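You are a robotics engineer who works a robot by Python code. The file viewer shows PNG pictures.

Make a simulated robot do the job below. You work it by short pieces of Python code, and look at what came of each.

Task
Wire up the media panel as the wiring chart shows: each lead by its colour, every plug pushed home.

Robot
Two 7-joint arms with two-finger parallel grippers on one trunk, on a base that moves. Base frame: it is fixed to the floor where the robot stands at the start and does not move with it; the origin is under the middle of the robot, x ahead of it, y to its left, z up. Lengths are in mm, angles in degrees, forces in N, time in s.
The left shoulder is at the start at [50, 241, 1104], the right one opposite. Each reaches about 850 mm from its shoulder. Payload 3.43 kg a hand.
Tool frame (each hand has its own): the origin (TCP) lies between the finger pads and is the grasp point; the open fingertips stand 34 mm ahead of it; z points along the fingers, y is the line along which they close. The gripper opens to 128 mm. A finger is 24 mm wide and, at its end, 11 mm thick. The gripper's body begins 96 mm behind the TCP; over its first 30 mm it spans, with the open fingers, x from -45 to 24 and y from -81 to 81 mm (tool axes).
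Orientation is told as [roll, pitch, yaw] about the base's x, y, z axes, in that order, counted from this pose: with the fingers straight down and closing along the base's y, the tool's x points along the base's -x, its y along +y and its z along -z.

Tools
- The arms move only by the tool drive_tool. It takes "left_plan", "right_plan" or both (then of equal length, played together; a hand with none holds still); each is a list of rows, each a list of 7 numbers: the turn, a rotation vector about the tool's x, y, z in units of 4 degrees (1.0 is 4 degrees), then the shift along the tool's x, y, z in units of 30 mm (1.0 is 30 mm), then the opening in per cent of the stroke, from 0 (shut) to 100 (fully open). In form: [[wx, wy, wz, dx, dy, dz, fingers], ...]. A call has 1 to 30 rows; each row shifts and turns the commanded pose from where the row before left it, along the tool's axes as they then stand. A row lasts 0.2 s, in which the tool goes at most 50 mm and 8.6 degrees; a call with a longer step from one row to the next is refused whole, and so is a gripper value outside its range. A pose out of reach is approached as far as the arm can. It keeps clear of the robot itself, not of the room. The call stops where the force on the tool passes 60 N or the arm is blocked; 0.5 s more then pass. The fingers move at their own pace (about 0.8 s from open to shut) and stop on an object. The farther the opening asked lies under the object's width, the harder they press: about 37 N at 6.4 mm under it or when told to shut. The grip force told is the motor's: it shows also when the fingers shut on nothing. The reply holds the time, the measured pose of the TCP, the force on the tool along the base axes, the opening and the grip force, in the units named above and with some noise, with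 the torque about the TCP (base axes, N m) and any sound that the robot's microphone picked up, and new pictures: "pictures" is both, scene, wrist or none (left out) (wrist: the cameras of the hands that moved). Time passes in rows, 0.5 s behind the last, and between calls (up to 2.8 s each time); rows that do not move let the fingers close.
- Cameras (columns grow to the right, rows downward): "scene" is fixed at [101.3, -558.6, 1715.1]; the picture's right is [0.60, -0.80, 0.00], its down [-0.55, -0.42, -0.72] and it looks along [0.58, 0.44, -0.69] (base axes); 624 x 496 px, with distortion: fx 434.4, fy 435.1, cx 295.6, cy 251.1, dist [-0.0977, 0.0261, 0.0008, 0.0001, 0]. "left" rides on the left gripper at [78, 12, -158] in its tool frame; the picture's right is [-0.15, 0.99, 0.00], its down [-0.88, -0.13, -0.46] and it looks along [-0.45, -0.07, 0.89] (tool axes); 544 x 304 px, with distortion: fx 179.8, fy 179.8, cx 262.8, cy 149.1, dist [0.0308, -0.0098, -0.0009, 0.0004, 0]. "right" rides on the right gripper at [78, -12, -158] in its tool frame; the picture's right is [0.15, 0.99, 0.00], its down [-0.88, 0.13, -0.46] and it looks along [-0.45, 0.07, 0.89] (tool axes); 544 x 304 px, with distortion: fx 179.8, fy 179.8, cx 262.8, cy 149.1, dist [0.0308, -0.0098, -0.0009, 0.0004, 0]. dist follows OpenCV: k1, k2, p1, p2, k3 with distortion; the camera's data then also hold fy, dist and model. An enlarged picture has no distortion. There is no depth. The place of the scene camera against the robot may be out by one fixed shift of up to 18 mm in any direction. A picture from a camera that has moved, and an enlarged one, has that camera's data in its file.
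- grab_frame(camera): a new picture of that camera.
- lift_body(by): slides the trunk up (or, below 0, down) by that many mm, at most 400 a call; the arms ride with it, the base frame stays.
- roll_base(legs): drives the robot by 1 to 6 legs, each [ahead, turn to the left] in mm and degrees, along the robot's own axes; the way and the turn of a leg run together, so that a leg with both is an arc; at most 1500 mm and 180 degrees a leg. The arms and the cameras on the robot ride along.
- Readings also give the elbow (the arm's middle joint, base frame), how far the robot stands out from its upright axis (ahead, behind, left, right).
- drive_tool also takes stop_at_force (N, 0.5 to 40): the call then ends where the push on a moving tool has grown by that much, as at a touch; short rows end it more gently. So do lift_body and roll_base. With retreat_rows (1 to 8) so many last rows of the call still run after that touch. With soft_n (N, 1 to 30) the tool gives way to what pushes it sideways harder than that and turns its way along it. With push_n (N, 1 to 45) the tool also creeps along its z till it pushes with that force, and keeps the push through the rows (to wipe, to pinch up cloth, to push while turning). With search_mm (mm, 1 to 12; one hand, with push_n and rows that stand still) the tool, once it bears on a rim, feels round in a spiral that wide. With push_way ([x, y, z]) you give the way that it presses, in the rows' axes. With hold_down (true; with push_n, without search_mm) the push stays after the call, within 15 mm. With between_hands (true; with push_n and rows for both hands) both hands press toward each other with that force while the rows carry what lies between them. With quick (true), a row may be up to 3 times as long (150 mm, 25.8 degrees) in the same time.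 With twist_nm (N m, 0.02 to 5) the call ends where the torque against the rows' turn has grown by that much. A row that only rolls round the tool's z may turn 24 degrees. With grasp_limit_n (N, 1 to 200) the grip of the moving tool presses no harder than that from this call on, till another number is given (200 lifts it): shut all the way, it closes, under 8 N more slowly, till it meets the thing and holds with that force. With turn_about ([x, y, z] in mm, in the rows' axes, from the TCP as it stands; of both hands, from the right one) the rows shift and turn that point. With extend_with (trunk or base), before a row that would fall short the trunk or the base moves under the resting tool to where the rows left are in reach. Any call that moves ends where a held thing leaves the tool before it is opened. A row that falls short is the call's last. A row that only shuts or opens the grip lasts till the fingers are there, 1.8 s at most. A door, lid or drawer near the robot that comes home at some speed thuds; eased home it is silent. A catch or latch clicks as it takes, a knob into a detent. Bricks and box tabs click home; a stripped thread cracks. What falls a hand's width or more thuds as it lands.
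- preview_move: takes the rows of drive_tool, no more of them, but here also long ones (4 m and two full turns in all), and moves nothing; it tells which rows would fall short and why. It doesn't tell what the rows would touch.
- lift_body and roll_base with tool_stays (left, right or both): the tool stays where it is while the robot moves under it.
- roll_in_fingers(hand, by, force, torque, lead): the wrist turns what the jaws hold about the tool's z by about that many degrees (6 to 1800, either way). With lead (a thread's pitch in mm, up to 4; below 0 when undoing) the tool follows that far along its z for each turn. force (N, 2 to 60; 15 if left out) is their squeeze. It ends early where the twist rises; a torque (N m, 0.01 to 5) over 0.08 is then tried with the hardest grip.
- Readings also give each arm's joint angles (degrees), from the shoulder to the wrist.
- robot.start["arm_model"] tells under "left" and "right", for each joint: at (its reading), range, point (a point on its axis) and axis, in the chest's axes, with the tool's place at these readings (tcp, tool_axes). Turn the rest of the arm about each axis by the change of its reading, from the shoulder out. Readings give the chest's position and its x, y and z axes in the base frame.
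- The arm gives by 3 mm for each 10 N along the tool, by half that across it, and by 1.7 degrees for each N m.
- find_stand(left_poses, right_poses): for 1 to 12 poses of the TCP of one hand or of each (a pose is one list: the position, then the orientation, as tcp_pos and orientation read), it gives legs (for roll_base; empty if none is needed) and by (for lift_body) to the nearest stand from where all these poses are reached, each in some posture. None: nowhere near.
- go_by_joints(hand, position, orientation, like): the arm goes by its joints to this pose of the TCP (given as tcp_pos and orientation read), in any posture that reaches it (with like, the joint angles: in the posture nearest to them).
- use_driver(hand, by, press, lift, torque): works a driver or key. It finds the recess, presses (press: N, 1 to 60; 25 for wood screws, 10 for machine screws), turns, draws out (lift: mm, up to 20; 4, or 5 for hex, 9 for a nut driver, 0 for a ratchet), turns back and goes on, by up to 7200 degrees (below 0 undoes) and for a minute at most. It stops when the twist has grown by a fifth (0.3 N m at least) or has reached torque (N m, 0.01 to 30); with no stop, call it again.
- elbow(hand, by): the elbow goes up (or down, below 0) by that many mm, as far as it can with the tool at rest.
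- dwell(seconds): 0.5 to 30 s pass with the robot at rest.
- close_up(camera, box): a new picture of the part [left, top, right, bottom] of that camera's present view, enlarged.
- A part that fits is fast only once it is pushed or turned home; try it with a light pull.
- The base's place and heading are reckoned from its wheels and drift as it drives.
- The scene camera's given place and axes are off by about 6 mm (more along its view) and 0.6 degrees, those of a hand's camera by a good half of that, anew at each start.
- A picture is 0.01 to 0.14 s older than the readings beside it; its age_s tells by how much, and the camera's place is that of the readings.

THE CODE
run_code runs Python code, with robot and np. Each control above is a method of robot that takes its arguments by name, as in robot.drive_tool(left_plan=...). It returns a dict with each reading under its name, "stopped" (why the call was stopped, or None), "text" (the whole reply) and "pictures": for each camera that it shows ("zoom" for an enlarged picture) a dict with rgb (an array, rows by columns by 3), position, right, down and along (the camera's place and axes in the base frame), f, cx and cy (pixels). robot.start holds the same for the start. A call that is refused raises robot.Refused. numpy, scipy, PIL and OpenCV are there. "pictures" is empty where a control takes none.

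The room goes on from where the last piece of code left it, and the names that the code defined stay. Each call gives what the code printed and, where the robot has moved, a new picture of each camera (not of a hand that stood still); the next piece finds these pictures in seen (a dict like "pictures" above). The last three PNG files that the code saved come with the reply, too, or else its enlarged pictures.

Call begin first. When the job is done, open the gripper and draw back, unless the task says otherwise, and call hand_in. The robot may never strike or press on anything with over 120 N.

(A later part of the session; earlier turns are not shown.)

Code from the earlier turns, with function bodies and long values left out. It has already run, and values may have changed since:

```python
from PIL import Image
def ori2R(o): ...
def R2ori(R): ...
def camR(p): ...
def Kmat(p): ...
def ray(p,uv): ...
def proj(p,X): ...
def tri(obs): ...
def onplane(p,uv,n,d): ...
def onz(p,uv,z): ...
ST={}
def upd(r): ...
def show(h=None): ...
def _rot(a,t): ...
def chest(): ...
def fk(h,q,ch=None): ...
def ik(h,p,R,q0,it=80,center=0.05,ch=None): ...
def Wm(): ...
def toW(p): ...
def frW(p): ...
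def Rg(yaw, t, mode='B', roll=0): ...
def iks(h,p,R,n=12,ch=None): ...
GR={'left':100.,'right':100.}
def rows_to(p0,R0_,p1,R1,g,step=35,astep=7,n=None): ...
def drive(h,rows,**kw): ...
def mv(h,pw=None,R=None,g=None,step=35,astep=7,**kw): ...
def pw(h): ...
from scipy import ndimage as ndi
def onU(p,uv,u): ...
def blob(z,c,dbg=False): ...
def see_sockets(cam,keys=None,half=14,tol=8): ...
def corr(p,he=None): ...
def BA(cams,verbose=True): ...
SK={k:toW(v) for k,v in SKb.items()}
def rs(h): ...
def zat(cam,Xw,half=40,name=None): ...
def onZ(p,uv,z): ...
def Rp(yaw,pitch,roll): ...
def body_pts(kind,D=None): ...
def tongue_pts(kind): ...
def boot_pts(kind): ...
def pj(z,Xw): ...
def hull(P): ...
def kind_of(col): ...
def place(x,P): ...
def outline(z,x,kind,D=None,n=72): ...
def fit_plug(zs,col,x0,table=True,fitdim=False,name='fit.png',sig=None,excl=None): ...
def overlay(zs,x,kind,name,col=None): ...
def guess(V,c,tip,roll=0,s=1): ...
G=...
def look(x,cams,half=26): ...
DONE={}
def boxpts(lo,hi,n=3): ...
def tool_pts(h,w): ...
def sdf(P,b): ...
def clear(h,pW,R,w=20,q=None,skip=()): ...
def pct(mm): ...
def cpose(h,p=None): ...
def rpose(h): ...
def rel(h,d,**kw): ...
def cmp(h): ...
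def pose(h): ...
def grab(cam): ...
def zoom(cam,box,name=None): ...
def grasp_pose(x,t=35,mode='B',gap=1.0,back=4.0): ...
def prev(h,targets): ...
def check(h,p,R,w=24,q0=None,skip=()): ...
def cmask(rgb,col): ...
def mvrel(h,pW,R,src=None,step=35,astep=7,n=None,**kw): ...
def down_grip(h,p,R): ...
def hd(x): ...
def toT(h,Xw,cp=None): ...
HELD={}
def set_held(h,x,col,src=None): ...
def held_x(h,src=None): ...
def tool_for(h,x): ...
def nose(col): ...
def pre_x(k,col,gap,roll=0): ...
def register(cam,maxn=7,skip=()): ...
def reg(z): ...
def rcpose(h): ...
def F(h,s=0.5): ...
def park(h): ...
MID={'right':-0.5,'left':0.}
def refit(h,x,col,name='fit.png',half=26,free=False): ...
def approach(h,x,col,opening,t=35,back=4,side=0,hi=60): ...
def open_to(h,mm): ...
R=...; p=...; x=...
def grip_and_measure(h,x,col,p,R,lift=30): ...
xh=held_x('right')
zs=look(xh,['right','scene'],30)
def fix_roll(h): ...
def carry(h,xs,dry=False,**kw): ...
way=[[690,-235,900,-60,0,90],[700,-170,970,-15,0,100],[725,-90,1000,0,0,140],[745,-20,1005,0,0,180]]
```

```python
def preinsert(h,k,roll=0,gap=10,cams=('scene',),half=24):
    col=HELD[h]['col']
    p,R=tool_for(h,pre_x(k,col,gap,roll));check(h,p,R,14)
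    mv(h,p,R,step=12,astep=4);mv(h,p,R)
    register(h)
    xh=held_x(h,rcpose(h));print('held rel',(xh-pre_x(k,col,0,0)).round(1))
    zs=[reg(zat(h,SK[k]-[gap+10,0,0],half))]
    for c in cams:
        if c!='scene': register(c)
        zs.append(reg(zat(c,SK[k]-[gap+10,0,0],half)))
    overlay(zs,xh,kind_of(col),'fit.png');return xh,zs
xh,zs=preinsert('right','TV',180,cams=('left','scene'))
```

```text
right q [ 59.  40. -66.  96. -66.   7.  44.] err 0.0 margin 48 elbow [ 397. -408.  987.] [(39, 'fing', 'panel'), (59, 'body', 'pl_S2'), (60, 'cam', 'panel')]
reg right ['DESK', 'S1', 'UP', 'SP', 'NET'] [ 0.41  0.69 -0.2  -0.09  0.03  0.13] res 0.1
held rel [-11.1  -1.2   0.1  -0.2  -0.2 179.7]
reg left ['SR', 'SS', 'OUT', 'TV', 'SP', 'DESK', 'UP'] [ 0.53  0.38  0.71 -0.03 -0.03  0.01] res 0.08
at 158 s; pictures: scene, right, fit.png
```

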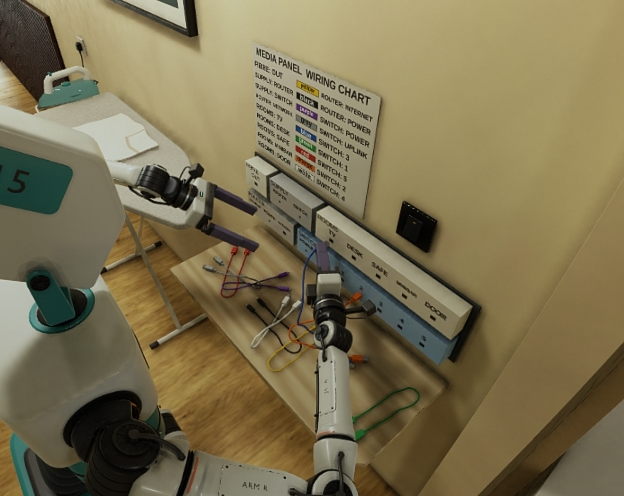

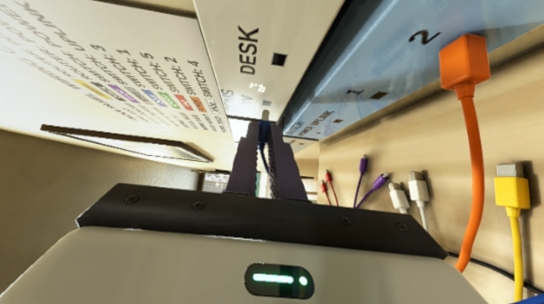

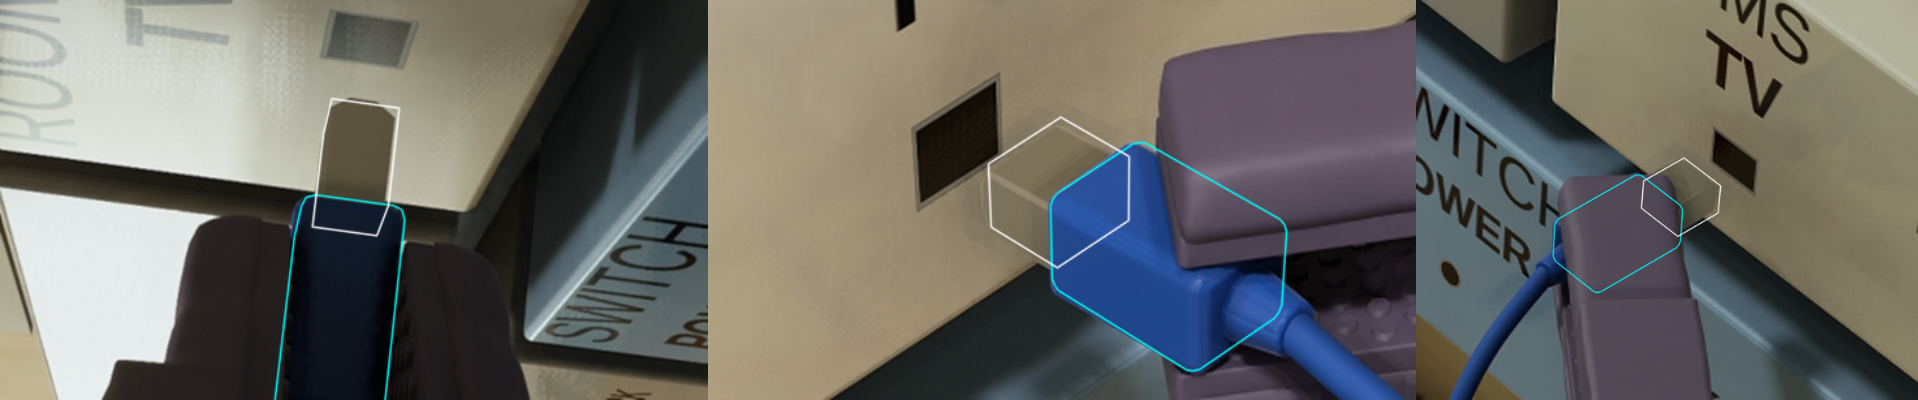

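```python
def fkx(h):
    a,Ra=rpose(h);c,Rc=fk(h,ST[h+'_joint angles'])[:2]
    return held_x(h,(.3*a+.7*c,Rc))
def insert(h,k,xh,roll=0,fmax=22):
    col=HELD[h]['col'];e=xh[:3]-pre_x(k,col,0,roll)[:3]
    b=e-(fkx(h)[:3]-pre_x(k,col,0,roll)[:3])
    dep=lambda: (fkx(h)[:3]-pre_x(k,col,0,roll)[:3]+b)
    full=12. if kind_of(col)=='flat' else 9.
    F0=F(h)
    rel(h,[0,-e[1],-e[2]]);rel(h,[-e[0]-2,0,0],step=3)
    log=[]
    for i in range(26):
        f=F(h)-F0;d=dep();log.append((round(d[0],1),round(-f[0],1),round(f[1],1),round(f[2],1)))
        if -f[0]>7.5 and d[0]<2.2: print(log);print('BLOCKED at rim');rel(h,[-8,0,0],step=3);return False
        if -f[0]>fmax: break
        lat=np.where(np.abs(f[1:])>1.5,np.clip(f[1:]/6,-.5,.5),0)
        rel(h,[2.0 if d[0]>2 else 1.5,*lat],step=1)
    print(log)
    ok=dep()[0]>full-1.2 and -f[0]>fmax
    print('home' if ok else 'NOT home',dep(),ST[h+'_gripper_width'])
    INS[h]=(F0,f);return ok
INS={}
def let_go(h,k,opening=28,back=35):
    F0,f=INS[h]
    for i in range(4):
        f=F(h)-F0
        if -f[0]<6: break
        rel(h,[(f[0]+3)/2.8,f[1]/8,f[2]/8],step=2)
    print('eased to',f)
    open_to(h,opening);DONE[k]=HELD[h]['col']
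    zt=toW(pose(h)[1][:,2]);rel(h,-zt*back,step=10)
ok=insert('right','TV',xh,180)
zat('right',SK['TV']-[8,0,0],17,'a.png');zat('left',SK['TV']-[8,0,0],20,'b.png');
```

```text
[(np.float64(-0.9), np.float64(0.3), np.float64(-0.1), np.float64(-0.4)), (np.float64(-0.5), np.float64(0.8), np.float64(-0.6), np.float64(-0.5)), (np.float64(0.2), np.float64(2.7), np.float64(-1.7), np.float64(-0.2)), (np.float64(2.5), np.float64(3.0), np.float64(-2.1), np.float64(-0.5)), (np.float64(3.1), np.float64(3.9), np.float64(-1.6), np.float64(-0.8)), (np.float64(6.1), np.float64(4.2), np.float64(-1.2), np.float64(-0.7)), (np.float64(6.8), np.float64(6.2), np.float64(-1.4), np.float64(-1.1)), (np.float64(7.1), np.float64(7.9), np.float64(-2.7), np.float64(-0.7)), (np.float64(8.3), np.float64(11.1), np.float64(-4.4), np.float64(-1.7)), (np.float64(11.0), np.float64(8.5), np.float64(-1.2), np.float64(-0.9)), (np.float64(12.5), np.float64(10.5), np.float64(-2.0), np.float64(-0.9)), (np.float64(12.8), np.float64(14.2), np.float64(-3.3), np.float64(-1.1)), (np.float64(13.0), np.float64(18.1), np.float64(-3.9), np.float64(-0.6)), (np.float64(13.2), np.float64(21.9), np.float64(-4.9), np.float64(-2.4)), (np.float64(12.5), np.float64(27.7), np.float64(-6.7), np.float64(-0.4))]
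home [12.49 -1.34  0.5 ] 11.5
at 178 s; pictures: scene, right, a.png, b.png
```

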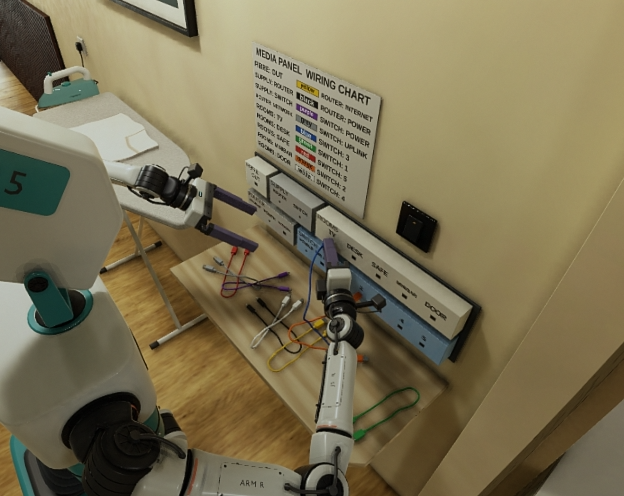

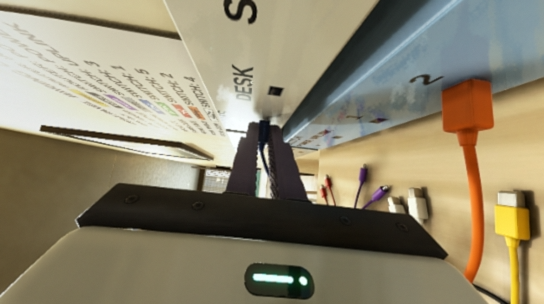

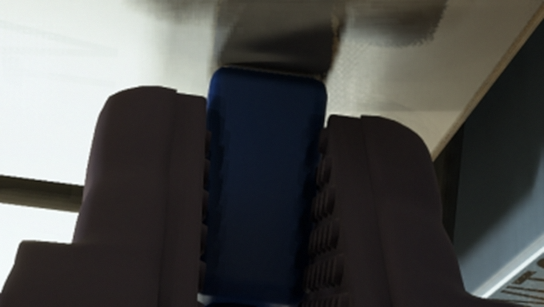

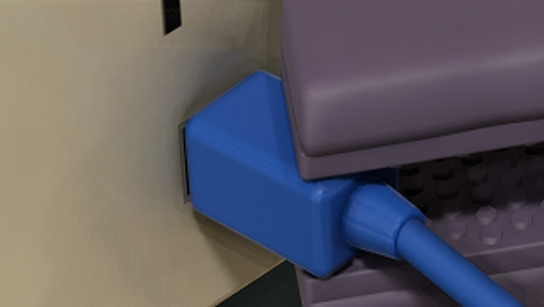

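```python
let_go('right','TV')
def seat(k,cams,name='fit.png',regs=True):
    col=DONE[k];zs=[]
    for c in cams:
        if c!='scene' and regs: register(c)
        zs.append(reg(zat(c,SK[k]-[12,0,0],22)))
    x=fit_plug(zs,col,np.r_[SK[k]-[12.7,0,0],0,0,0],table=False,sig=[5,.3,.3,3,3,3 if kind_of(col)=='flat' else .01],name=name)
    print(k,col,'gap',round(SK[k][0]-x[0]-12.6,2),'side',(x[1:3]-SK[k][1:]).round(1));return x
seat('TV',['left','right']);
```

```text
eased to [-5.81  1.36 -1.54]
reg left ['SR', 'SS', 'OUT', 'SP', 'UP', 'S1', 'S4'] [ 0.82 -0.33  0.43 -0.08 -0.01 -0.09] res 0.04
reg right ['DESK', 'S1', 'UP'] [ 0.1  -0.49 -0.74 -0.05  0.05  0.07] res 0.04
blue x [ 797.2   16.1 1005.2    1.9    0.6    1.6] low 998.9 med 0.08 inl 0.97 
TV blue gap 0.11 side [-0.2  0.1]
at 183 s; pictures: scene, right, fit.png
```

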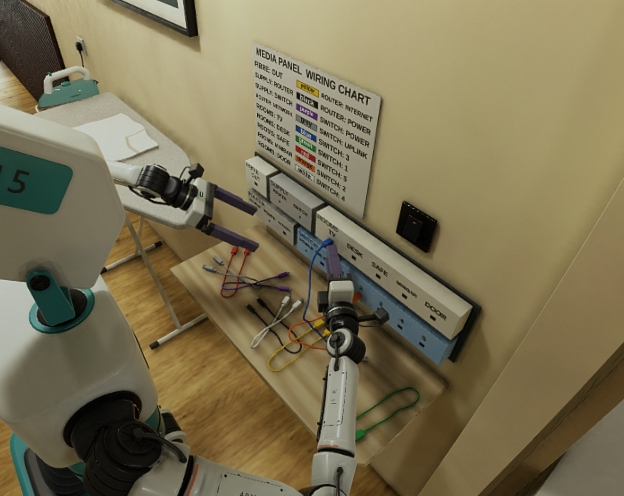

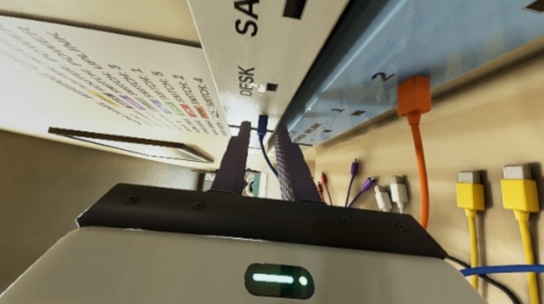

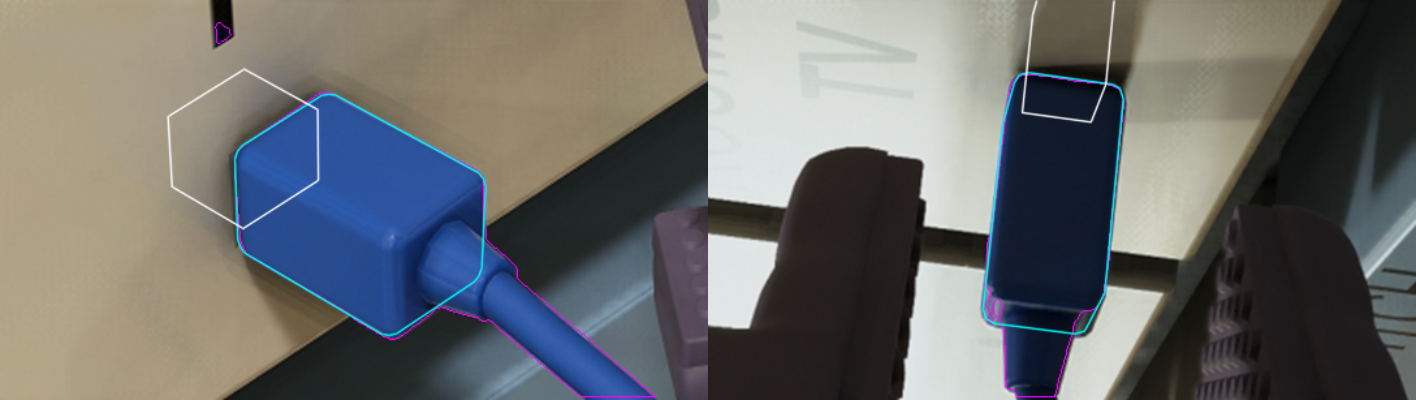

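```python
p=pw('right');mv('right',[p[0]-40,p[1]-90,1060],step=25)
mv('right',[660,-270,1060],Rg(0,35,'B'),step=30)
mv('right',[600,-330,1020],Rg(0,25,'B'),step=30)
mv('left',[590,60,1030],Rg(-25,40,'B'))
show()
zat('right',[680,-130,830],170,'a.png');zat('left',[690,-130,830],170,'b.png');
```

```text
left [589.9, -63.7, 1030.7] [0.0, 39.9, 142.9] F [-0.1, -0.5, 1.0] w 128.1 g 0.0 q [115.2, 35.6, -93.8, 128.2, -105.6, 73.2, 75.3]
right [516.7, -449.2, 1018.5] [0.1, 25.1, 168.0] F [0.0, 0.4, 0.3] w 27.8 g 0.0 q [88.9, 73.2, -64.8, 116.6, -95.8, 92.9, 39.8]
at 190 s; pictures: scene, right, left, a.png, b.png
```

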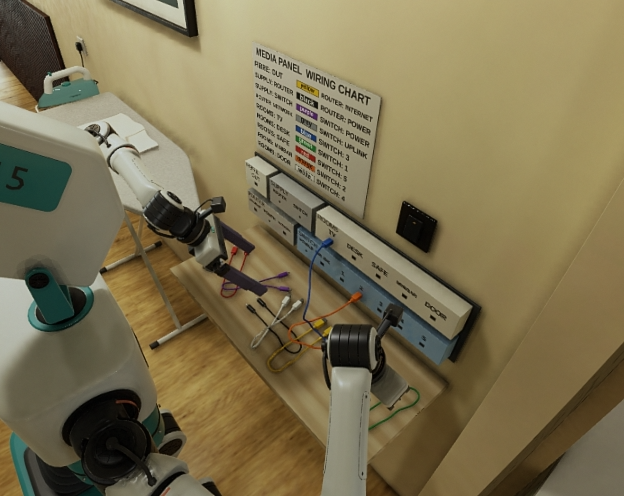

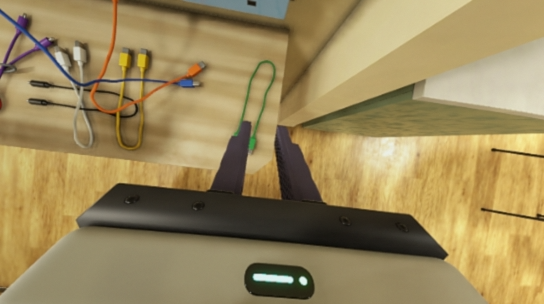

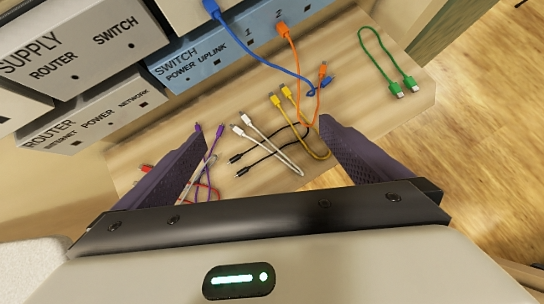

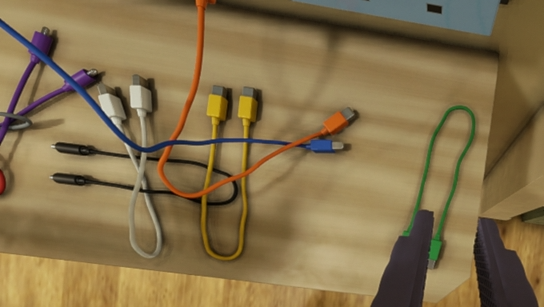

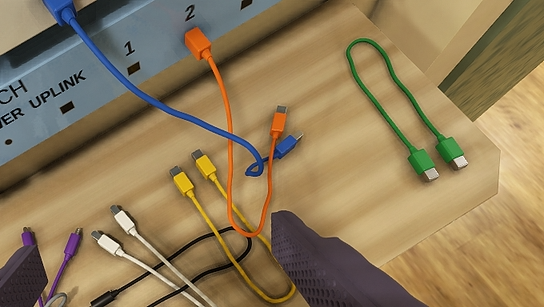

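```python
Vr=corr(grab('right'))
G['o2']=guess(Vr,(195,70),(204,64));G['b1']=guess(Vr,(186.5,83.5),(198,84),90)
mv('right',[640,-230,960],Rg(-30,25,'B'))
register('right');register('left')
def rlook(x,cams,half=26): return [reg(zat(c,x[:3],half)) for c in cams]
for k,col,nm in(('o2','orange','a.png'),('b1','blue','b.png')):
    G[k]=fit_plug(rlook(G[k],['right','left']),col,G[k],name=nm)
zat('right',G['o2'][:3],70,'c.png');
```

```text
reg right ['S3', 'S1'] [-0.11  0.06 -0.9  -0.07  0.04  0.07] res 0.04
reg left ['SS', 'SR', 'UP', 'SP', 'S1', 'NET', 'RP'] [-0.12 -0.3   0.29 -0.09  0.06 -0.03] res 0.06
orange x [ 737.2 -180.5  785.7  -46.     0.6   -0.5] low 779.5 med 0.05 inl 0.95 
blue x [ 706.1 -168.4  786.7  -82.2    1.7   87.8] low 778.6 med 0.07 inl 0.98
at 191 s; pictures: scene, right, a.png, b.png, c.png
```

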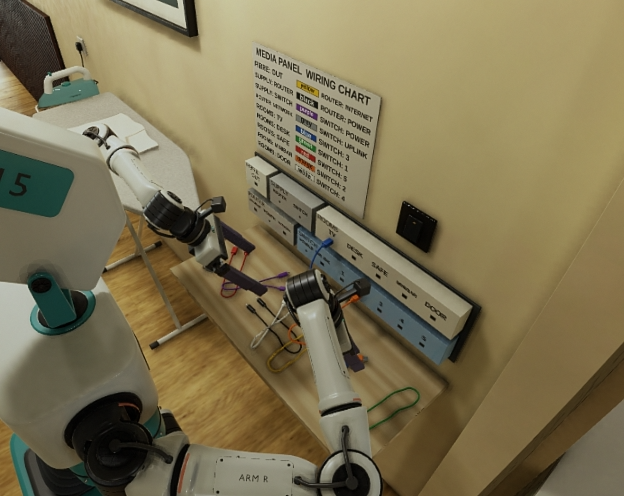

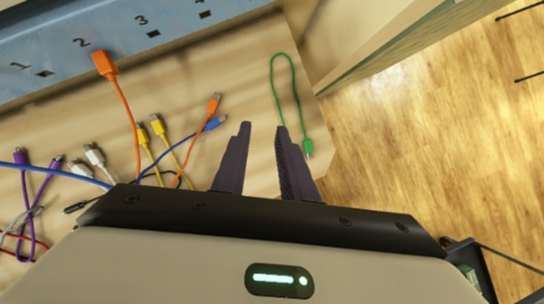

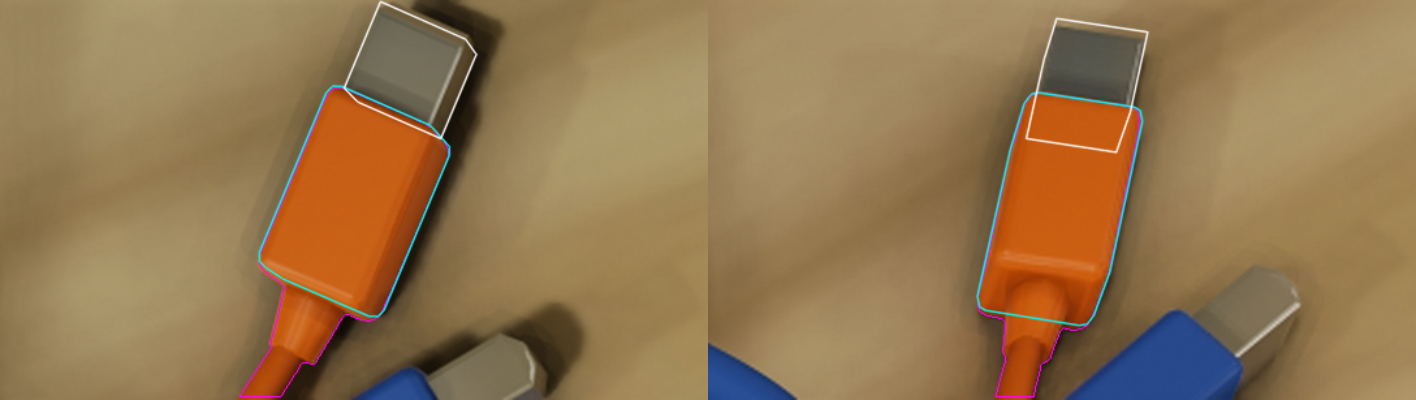

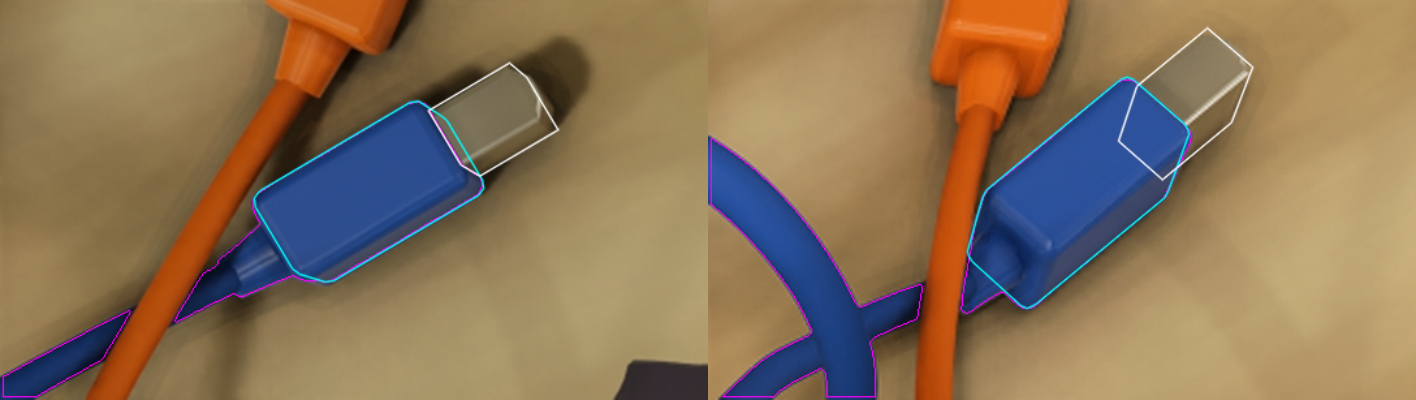

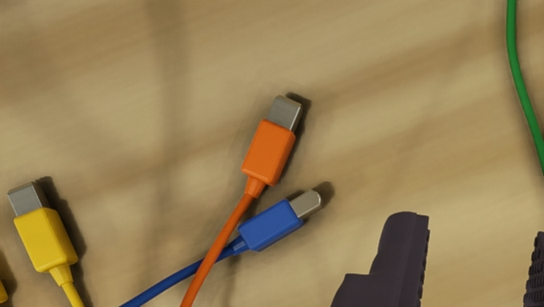

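```python
def shift_plug(h,x,col,newxy,newyaw,back=-8,opening=21,t=35,lift=4,t2=None):
    x,p,R=approach(h,x,col,opening,t=t,back=back)
    mvrel(h,p+[0,0,17],R)
    if not down_grip(h,p,R): return None
    xx=x.copy();set_held(h,xx,col)
    rel(h,[0,0,lift]);xn=xx.copy();xn[:2]=newxy;xn[3]=newyaw
    pn,Rn=tool_for(h,xn)
    mv(h,pn+[0,0,lift],Rn,step=10,astep=4);rel(h,[0,0,-lift],step=2,stop_at_force=3)
    open_to(h,26);rel(h,[0,0,25],step=10);return xn
x=G['o2'].copy();x[2]=786.4;x[4:]=0
p,R=grasp_pose(x,back=-8);check('right',p,R)
x=shift_plug('right',x,'orange',[742,-205],-25)
if x is not None: x,p,R=approach('right',x,'orange',22,hi=30)
```

```text
right q [  91.   21. -109.   84. -121.   84.  114.] err 0.0 margin 31 elbow [ 481. -316. 1102.] [(9, 'body', 'pl_S2'), (21, 'fing', 'table'), (45, 'body', 'panel')]
orange x [ 738.  -180.8  786.4  -45.6   -0.    -1.1] low 780.2 med 0.07 inl 0.97 
orange x [ 736.  -181.1  786.4  -45.5   -0.    -1. ] low 780.3 med 0.05 inl 0.97 
to go [ -0.9   0.7 -20.6] w 21.0 [77.7, 23.3, -85.9, 85.4, -134.7, 97.3, 104.0]
touch at [ 0.92 -1.28 -1.24] [0.5, 0.8, 2.9]
grip 14.0 37.2 [0.5, -0.2, 2.5]
orange x [ 746.3 -205.1  786.4  -48.6   -0.    -1.6] low 780.2 med 0.04 inl 0.89 
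orange x [ 746.  -204.8  786.4  -48.8   -0.     0.6] low 780.3 med 0.08 inl 0.95 
to go [ -2.8  -0.3 -20.3] w 21.6 [77.4, 24.1, -85.9, 84.3, -135.1, 97.4, 105.1]
at 207 s; pictures: scene, right, fit.png
```

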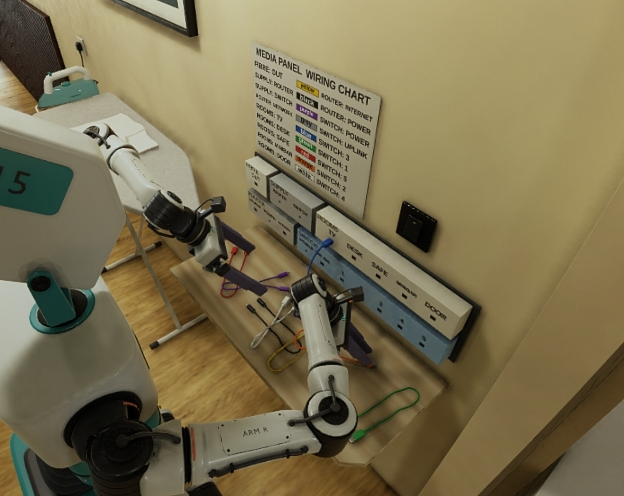

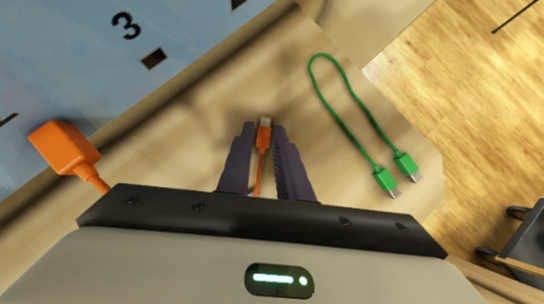

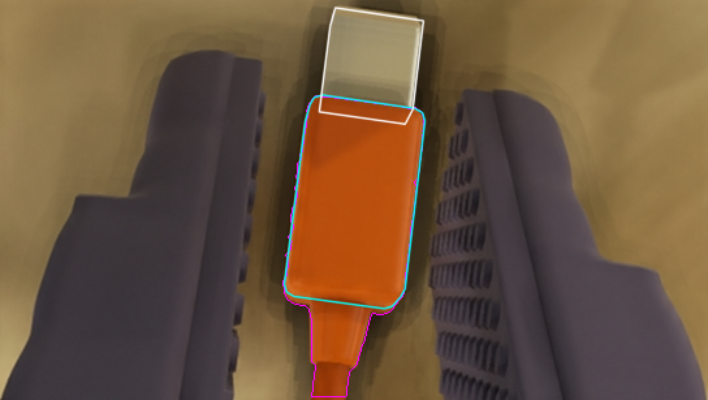

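```python
check('right',p,R)
_gm=grip_and_measure
def grip_and_measure(h,x,col,p,R,lift=30):
    xx=_gm(h,x,col,p,R,lift)
    if xx is not None and kind_of(col)=='flat': fix_roll(h)
    return xx
xx=grip_and_measure('right',x,'orange',p,R,15)
if xx is not None:
    carry('right',[[735,-235,850,-25,0,0],[730,-230,960,0,0,0],[750,-218,1004,0,0,0]])
    xh,zs=preinsert('right','MINI',0,cams=('scene',))
```

```text
right q [  91.   22. -109.   84. -120.   85.  115.] err 0.0 margin 30 elbow [ 479. -322. 1102.] [(5, 'body', 'pl_S2'), (21, 'fing', 'table'), (40, 'body', 'panel')]
STOP stopped in row 7 (right hand): the force on the tool changed by as much as was asked; the commanded pose now lies on the row's line, as far along as the tool got
touch at [-1.1  -0.6  -1.47] [-0.7, -0.9, 0.8]
grip 13.6 37.0 [-0.6, 0.4, 2.3]
orange x [ 745.9 -205.7  787.   -49.8   -0.    -0. ] low 781.0 med 0.24 inl 0.66 
in hand [ 0.84 -0.6  36.27] axis [0.82 0.01 0.57]
right q [  94.   42. -101.  104. -124.   79.   89.] err 0.0 margin 36 elbow [ 423. -416. 1118.] [(70, 'fing', 'panel'), (78, 'cam', 'panel'), (84, 'fing', 'table')]
right q [ 101.   53.  -90.  107. -108.   75.   54.] err 0.0 margin 37 elbow [ 377. -456. 1145.] [(85, 'fing', 'panel'), (122, 'body', 'panel'), (123, 'fing', 'wall')]
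right q [ 107.   48.  -91.  100. -103.   77.   51.] err 0.0 margin 38 elbow [ 393. -437. 1171.] [(65, 'fing', 'panel'), (103, 'fing', 'wall'), (104, 'body', 'panel')]
every row is in reach
right [ 750.6 -217.4 1005.    -0.2   -0.     0.1] [ 0.2   0.96 -0.3 ] 13.6 [94.8, 46.4, -73.7, 99.3, -109.9, 86.2, 48.3]
right q [ 106.   45.  -90.   93. -103.   76.   47.] err 0.0 margin 39 elbow [ 406. -424. 1169.] [(39, 'fing', 'panel'), (78, 'fing', 'wall'), (80, 'body', 'panel')]
reg right ['MINI', 'SAFE', 'DOOR', 'DESK', 'S3', 'S5', 'S1'] [-0.17  0.76 -0.89  0.15  0.12  0.11] res 0.22
held rel [-9.4 -1.  -0.2 -0.2  0.2 -0.1]
at 219 s; pictures: scene, right, held.png, fit.png
```

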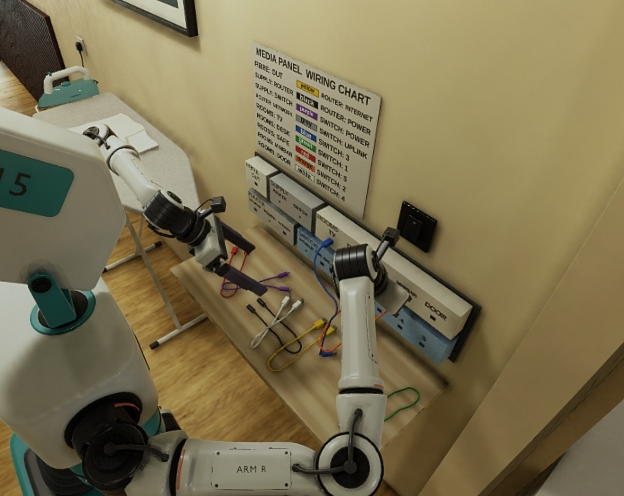

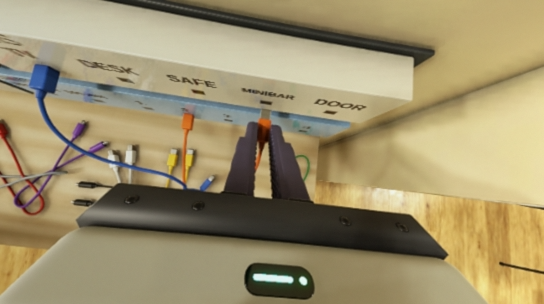

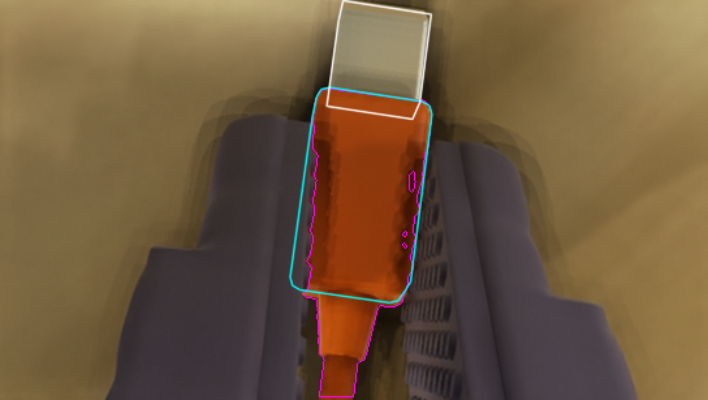

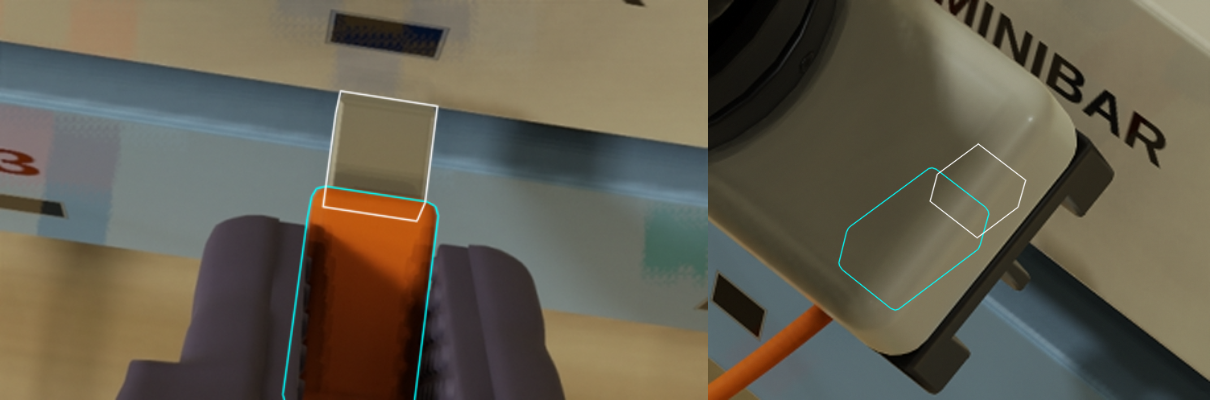

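```python
import builtins
np.set_printoptions(precision=2,suppress=True,linewidth=150,legacy='1.25')
ok=insert('right','MINI',xh,0,fmax=20)
if ok:
    let_go('right','MINI')
    seat('MINI',['right'])
```

```text
[(-2.2, 0.4, -0.4, 0.4), (-0.3, -0.2, -0.2, 0.4), (0.8, 0.0, -0.3, 1.1), (2.2, 1.7, -0.1, 0.8), (4.2, 2.6, -0.8, 0.7), (5.7, 3.4, -0.6, 0.8), (6.1, 5.6, -0.7, 0.7), (7.1, 7.7, 0.0, 0.8), (8.0, 10.1, -0.3, 0.5), (11.1, 8.0, -0.4, 0.7), (12.4, 9.8, -0.0, 0.7), (12.1, 16.3, -2.3, 2.1), (11.8, 19.8, 0.1, 2.0), (11.9, 22.5, -0.5, 2.3)]
home [11.89  0.29  0.91] 13.6
eased to [-5.15  0.2   0.26]
reg right ['SAFE', 'DOOR', 'DESK', 'S3', 'S5', 'S1', 'UP'] [ 0.48 -0.69 -0.47  0.02  0.03  0.11] res 0.57
orange x [ 798.1 -217.9 1004.6    0.1   -0.7   -1.5] low 998.2 med 0.18 inl 0.97 
MINI orange gap -0.37 side [ 0.1 -0.1]
at 241 s; pictures: scene, right, fit.png
```

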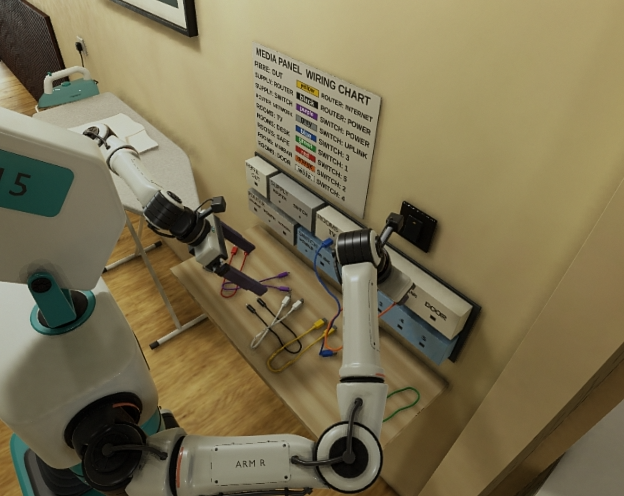

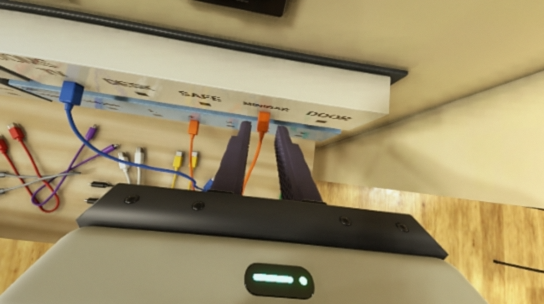

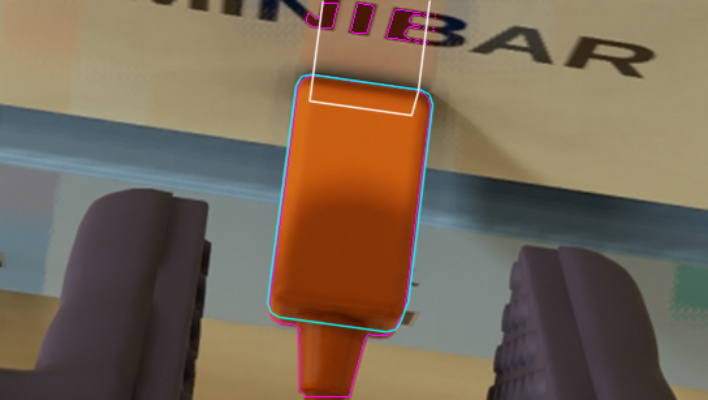

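```python
mv('right',[670,-260,1090]);mv('right',[570,-330,1030],Rg(0,30,'B'))
zat('right',[680,-130,850],170,'a.png');zat('left',[690,-110,850],150,'b.png');zat('scene',[690,-110,850],150,'c.png');
```

```text
at 243 s; pictures: scene, right, a.png, b.png, c.png
```

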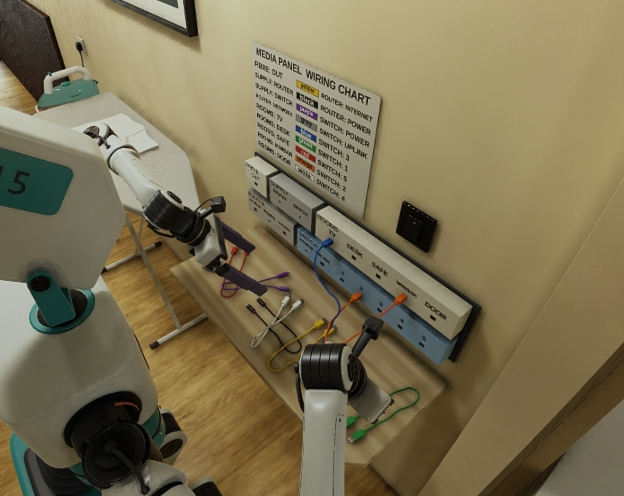

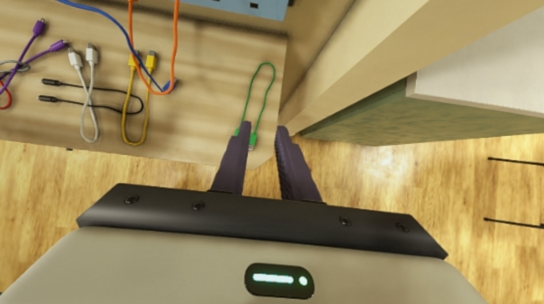

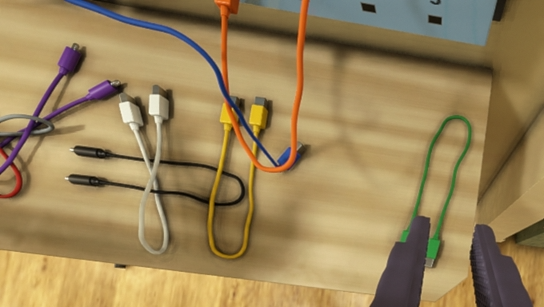

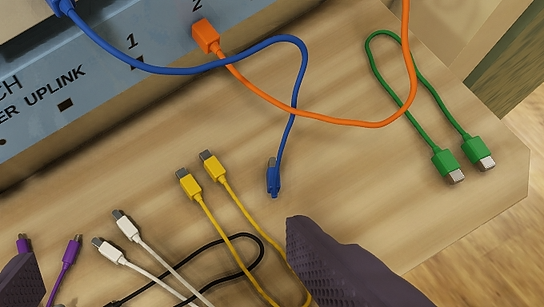

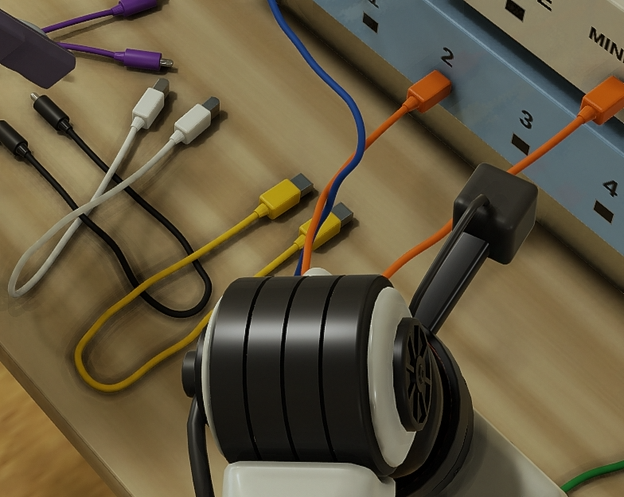

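```python
register('right');register('left')
Vr=corr(grab('right'));Vl=corr(grab('left'))
za=reg(zat('right',[680,-130,850],170));zb=reg(zat('left',[690,-110,850],150))
X,e=tri([(za,(288,156)),(zb,(273,178))]);print(toW(X),e)
x0=np.r_[toW(X),-50,0,90]
G['b1']=fit_plug(rlook(x0,['right','left'],32),'blue',x0,table=False,sig=[20,20,20,30,30,40])
def cable3d(pa,pb,col,lo=(540,-380,778),hi=(805,420,1060),res=3,extra=()):
    g=np.array(np.meshgrid(*[np.arange(a,b,res) for a,b in zip(lo,hi)],indexing='ij')).reshape(3,-1).T.astype(float)
    for z in (pa,pb,*extra):
        m=ndi.binary_dilation(cmask(z['rgb'],col),iterations=1);uv=np.round(pj(z,g)).astype(int)
        ok=(uv[:,0]>=0)&(uv[:,1]>=0)&(uv[:,0]<m.shape[1])&(uv[:,1]<m.shape[0]);g=g[ok];uv=uv[ok];g=g[m[uv[:,1],uv[:,0]]]
    return g
def thin(g,r=22):
    out=[];g=g.copy()
    while len(g):
        d=np.linalg.norm(g-g[g[:,0].argmax()],axis=1)<r;out.append(g[d].mean(0).round());g=g[~d]
    return np.array(out)
for col in('orange','blue'): print(col,thin(cable3d(za,zb,col)).tolist())
```

```text
reg right [] [0. 0. 0. 0. 0. 0.] res None
reg left ['SS', 'SR', 'UP', 'SP', 'NET', 'RP', 'INT'] [ 0.44  0.06  0.68  0.03  0.08 -0.04] res 0.07
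[ 690.04 -120.07  790.5 ] [0.6, 0.6]
blue x [ 688.4 -120.1  787.6  -30.    -0.5   89.7] low 779.9 med 0.19 inl 0.89 
orange [[794.0, -138.0, 836.0], [793.0, -98.0, 898.0], [783.0, -99.0, 907.0], [772.0, -141.0, 836.0], [759.0, -99.0, 903.0], [753.0, -145.0, 839.0], [738.0, -102.0, 901.0], [731.0, -147.0, 846.0], [719.0, -106.0, 902.0], [711.0, -151.0, 855.0], [689.0, -159.0, 865.0], [684.0, -197.0, 950.0], [683.0, -121.0, 906.0], [670.0, -165.0, 875.0], [665.0, -192.0, 936.0], [665.0, -131.0, 910.0], [663.0, -164.0, 977.0], [652.0, -169.0, 888.0], [649.0, -164.0, 962.0], [648.0, -146.0, 913.0], [644.0, -187.0, 925.0], [639.0, -168.0, 908.0], [634.0, -168.0, 940.0], [635.0, -165.0, 921.0], [636.0, -180.0, 920.0]]
blue [[727.0, -82.0, 950.0], [724.0, -51.0, 962.0], [719.0, -97.0, 960.0], [717.0, -73.0, 966.0], [716.0, -53.0, 974.0], [709.0, -119.0, 954.0], [709.0, -93.0, 975.0], [708.0, -80.0, 979.0], [699.0, -122.0, 926.0], [691.0, -119.0, 793.0], [695.0, -119.0, 906.0], [681.0, -118.0, 803.0], [689.0, -115.0, 880.0], [685.0, -112.0, 852.0], [684.0, -107.0, 831.0], [680.0, -112.0, 791.0], [676.0, -114.0, 802.0]]
at 243 s; pictures: fit.png
```

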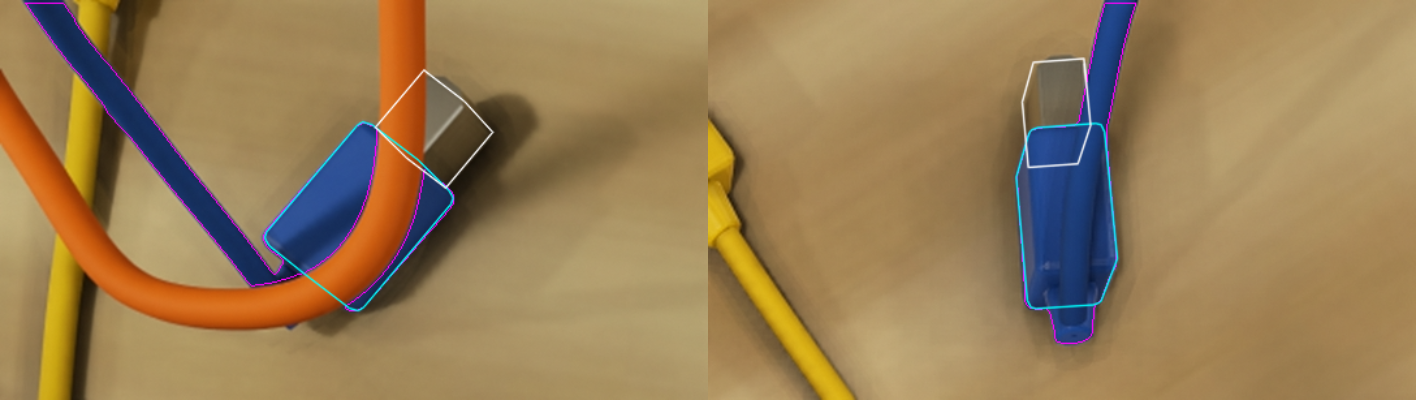

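```python
def approach2(h,x,col,opening,t=35,back=4,s0=130,side=0,keep=False,mode='B'):
    p,R=grasp_pose(x,t,mode,back=back);GR[h]=pct(opening);zt=Wm().T@R[:,2]
    check(h,p,R,opening)
    if s0>45: mv(h,p-zt*s0,R)
    mv(h,p-zt*45,R,step=15)
    for s in(28,):
        x=refit(h,x,col,None);p,R=grasp_pose(x,t,mode,back=back);p=p-Wm().T@R[:,1]*MID[h]+hd(x)[1]*side
        mvrel(h,p-zt*s,R,src=(cpose(h)[0],pose(h)[1]))
    x=refit(h,x,col);p,R=grasp_pose(x,t,mode,back=back);p=p-Wm().T@R[:,1]*MID[h]+hd(x)[1]*side
    print('to go',((frW(p)-cpose(h)[0])@R).round(1),'w',ST[h+'_gripper_width'],ST[h+'_joint angles'],toW(ST[h+'_contact_force']))
    return x,p,R
mv('left',[560,200,1030],Rg(-40,40,'B'))
x=G['b1'].copy();x[2]=787.9;x[4]=0;x[5]=90
mv('right',[540,-150,1010],Rg(-25,35,'B'))
x,p,R=approach2('right',x,'blue',24,s0=170)
zat('left',[670,-120,860],130,'a.png');
```

```text
right q [  92.   21. -110.  102. -125.   85.  116.] err 0.0 margin 30 elbow [ 481. -317. 1109.] [(21, 'fing', 'table'), (78, 'body', 'table'), (106, 'body', 'pl_S2')]
blue x [ 688.7 -120.5  787.9  -30.5    0.    93.3] low 780.1 med 0.06 inl 0.94 
blue x [ 688.7 -120.2  787.9  -30.2    0.    94.4] low 780.0 med 0.08 inl 0.92 
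to go [ 0.8 -1.  28.8] w 23.9 [97.9, 19.2, -112.3, 105.5, -120.1, 85.4, 120.5] [-0.08 -0.12 -0.8 ]
at 250 s; pictures: scene, right, left, fit.png, a.png
```

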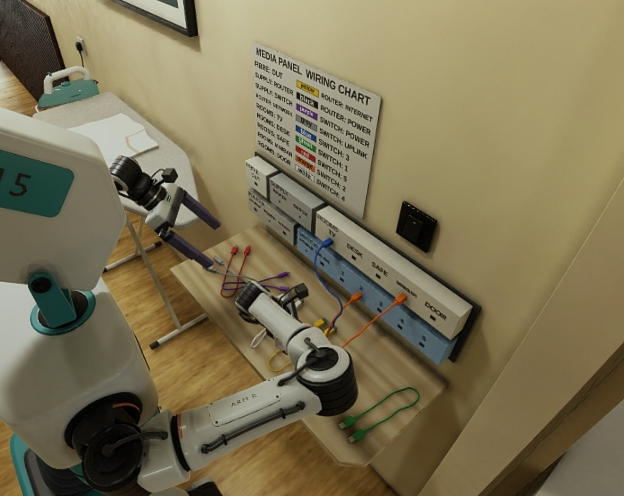

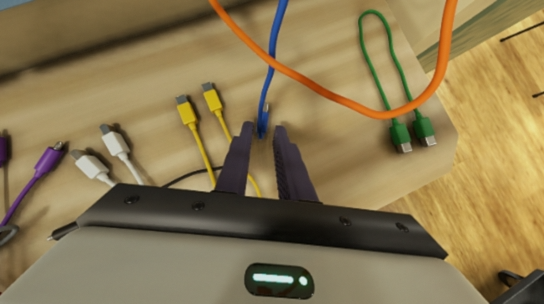

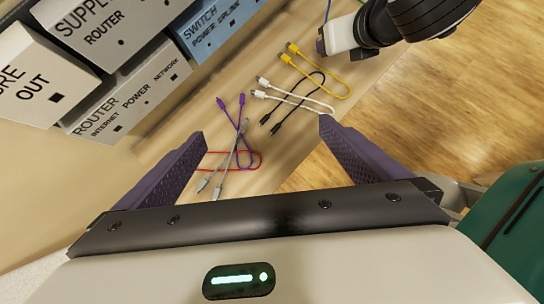

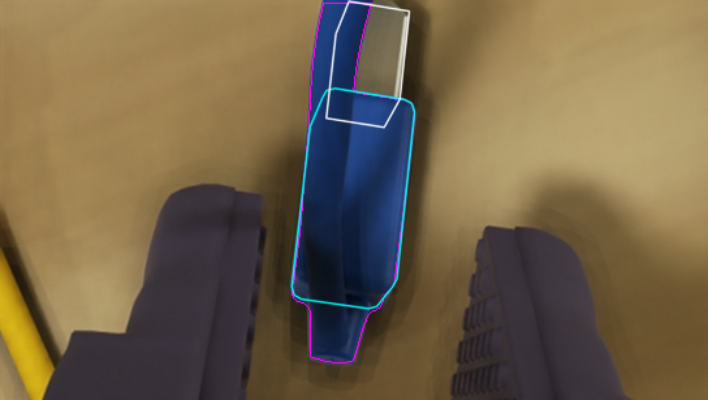

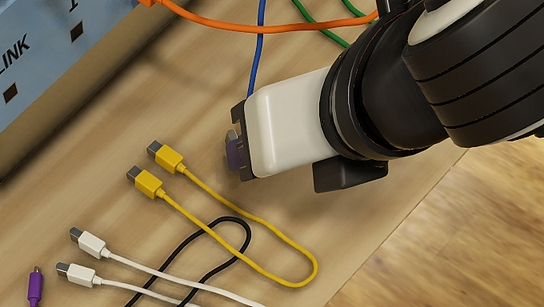

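```python
def grip2(h,x,col,p,R,lift=25,fit=True):
    zt=Wm().T@R[:,2]
    mvrel(h,p+[0,0,4]-zt*14,R,src=(cpose(h)[0],pose(h)[1]),step=8)
    rel(h,zt*14,step=3,stop_at_force=4)
    if ST['stopped']: print('early touch',pw(h)-p);return None
    rel(h,[0,0,-8],step=1,stop_at_force=2.5)
    d=pw(h)-p;print('touch at',d,ST[h+'_contact_force'])
    if d[2]>1.5: return None
    rel(h,[0,0,.8]);GR[h]=0.
    drive(h,[[0,0,0,0,0,0,0.]]*2);print('grip',ST[h+'_gripper_width'],ST[h+'_grip_force'],ST[h+'_contact_force'])
    pc,Rc=cpose(h);xx=x.copy();xx[2]+=toW(pc)[2]-(p[2]-0.3)
    if kind_of(col)=='flat': xx[5]=round(xx[5]/90)*90
    # the pads centre the plug and set its heading
    yT=Wm().T@Rc[:,1];xx[:3]-=yT*((xx[:3]-toW(pc))@yT-MID[h])
    a=Wm().T@Rc[:,2];xx[3]=np.degrees(np.arctan2(a[1],a[0]))
    z=zat(h,xx[:3],26)
    if fit:
        def ex(z,O):
            # outline points beside the pads are hidden by them
            c=place(xx,np.array([[-10.5,0,6],[7,0,6.]]));a,b=pj(z,c);s=(O-a)@(b-a)/((b-a)@(b-a));return (s>0)&(s<1)
        xx=fit_plug([z],col,xx,sig=[20,20,.02,3,.02,.01],table=False,name='held.png',excl=ex)
    else: overlay([z],xx,kind_of(col),'held.png')
    set_held(h,xx,col,(pc,Rc))
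    if kind_of(col)=='flat': fix_roll(h)
    print('in hand',HELD[h]['p'],'axis',HELD[h]['R'][:,0].round(3))
    rel(h,[0,0,lift],step=10);return xx
xx=grip2('right',x,'blue',p,R,15,fit=False)
way=[[650,-125,840,-15,0,90],[630,-150,875,0,0,120],[640,-170,885,0,0,155],[690,-175,890,0,0,180],[745,-165,903,0,0,180]]
if xx is not None:
    carry('right',way,dry=True);carry('right',way[:3])
    zat('left',[670,-140,880],150,'a.png');
```

```text
STOP stopped in row 7 (right hand): the force on the tool changed by as much as was asked; the commanded pose now lies on the row's line, as far along as the tool got
touch at [ 1.09  0.71 -0.98] [0.9, -0.2, 0.5]
grip 11.8 36.9 [1.0, -0.5, -0.7]
in hand [ 0.67 -0.5  34.46] axis [0.82 0.01 0.57]
right q [  97.   33. -106.  120. -126.   84.  105.] err 0.0 margin 24 elbow [ 451. -374. 1132.] [(72, 'fing', 'table'), (126, 'fing', 'pl_S2'), (130, 'body', 'table')]
right q [  71.   71.  -77.  130. -118.   49.   74.] err 0.0 margin 14 elbow [ 294. -502. 1068.] [(93, 'fing', 'table'), (124, 'body', 'table'), (153, 'fing', 'pl_S2')]
right q [ 43.  80. -63. 116. -37.  19.   0.] err 0.0 margin 28 elbow [ 233. -516. 1056.] [(64, 'body', 'table'), (87, 'fing', 'table'), (124, 'wrist', 'table')]
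right q [ 27.  63. -47.  93.  -5.  36. -25.] err 0.0 margin 51 elbow [ 259. -485.  972.] [(27, 'body', 'table'), (30, 'wrist', 'table'), (61, 'fore', 'table')]
right q [ 38.  55. -51.  83. -12.  38. -17.] err 0.0 margin 61 elbow [ 305. -463.  962.] [(40, 'body', 'table'), (40, 'wrist', 'table'), (66, 'cam', 'post')]
every row is in reach
right q [  97.   33. -106.  120. -126.   84.  105.] err 0.0 margin 24 elbow [ 451. -374. 1132.] [(72, 'fing', 'table'), (126, 'fing', 'pl_S2'), (130, 'body', 'table')]
right q [  71.   71.  -77.  130. -118.   49.   74.] err 0.0 margin 14 elbow [ 294. -502. 1068.] [(93, 'fing', 'table'), (124, 'body', 'table'), (153, 'fing', 'pl_S2')]
right q [ 43.  80. -63. 116. -37.  19.   0.] err 0.0 margin 28 elbow [ 233. -516. 1056.] [(64, 'body', 'table'), (87, 'fing', 'table'), (124, 'wrist', 'table')]
every row is in reach
right [ 640.2 -170.9  885.1   -0.3   -0.1  154.9] [ 0.56 -0.7   0.1 ] 11.8 [68.3, 80.6, -91.4, 115.6, -21.1, 15.9, -13.4]
at 261 s; pictures: scene, right, held.png, a.png
```

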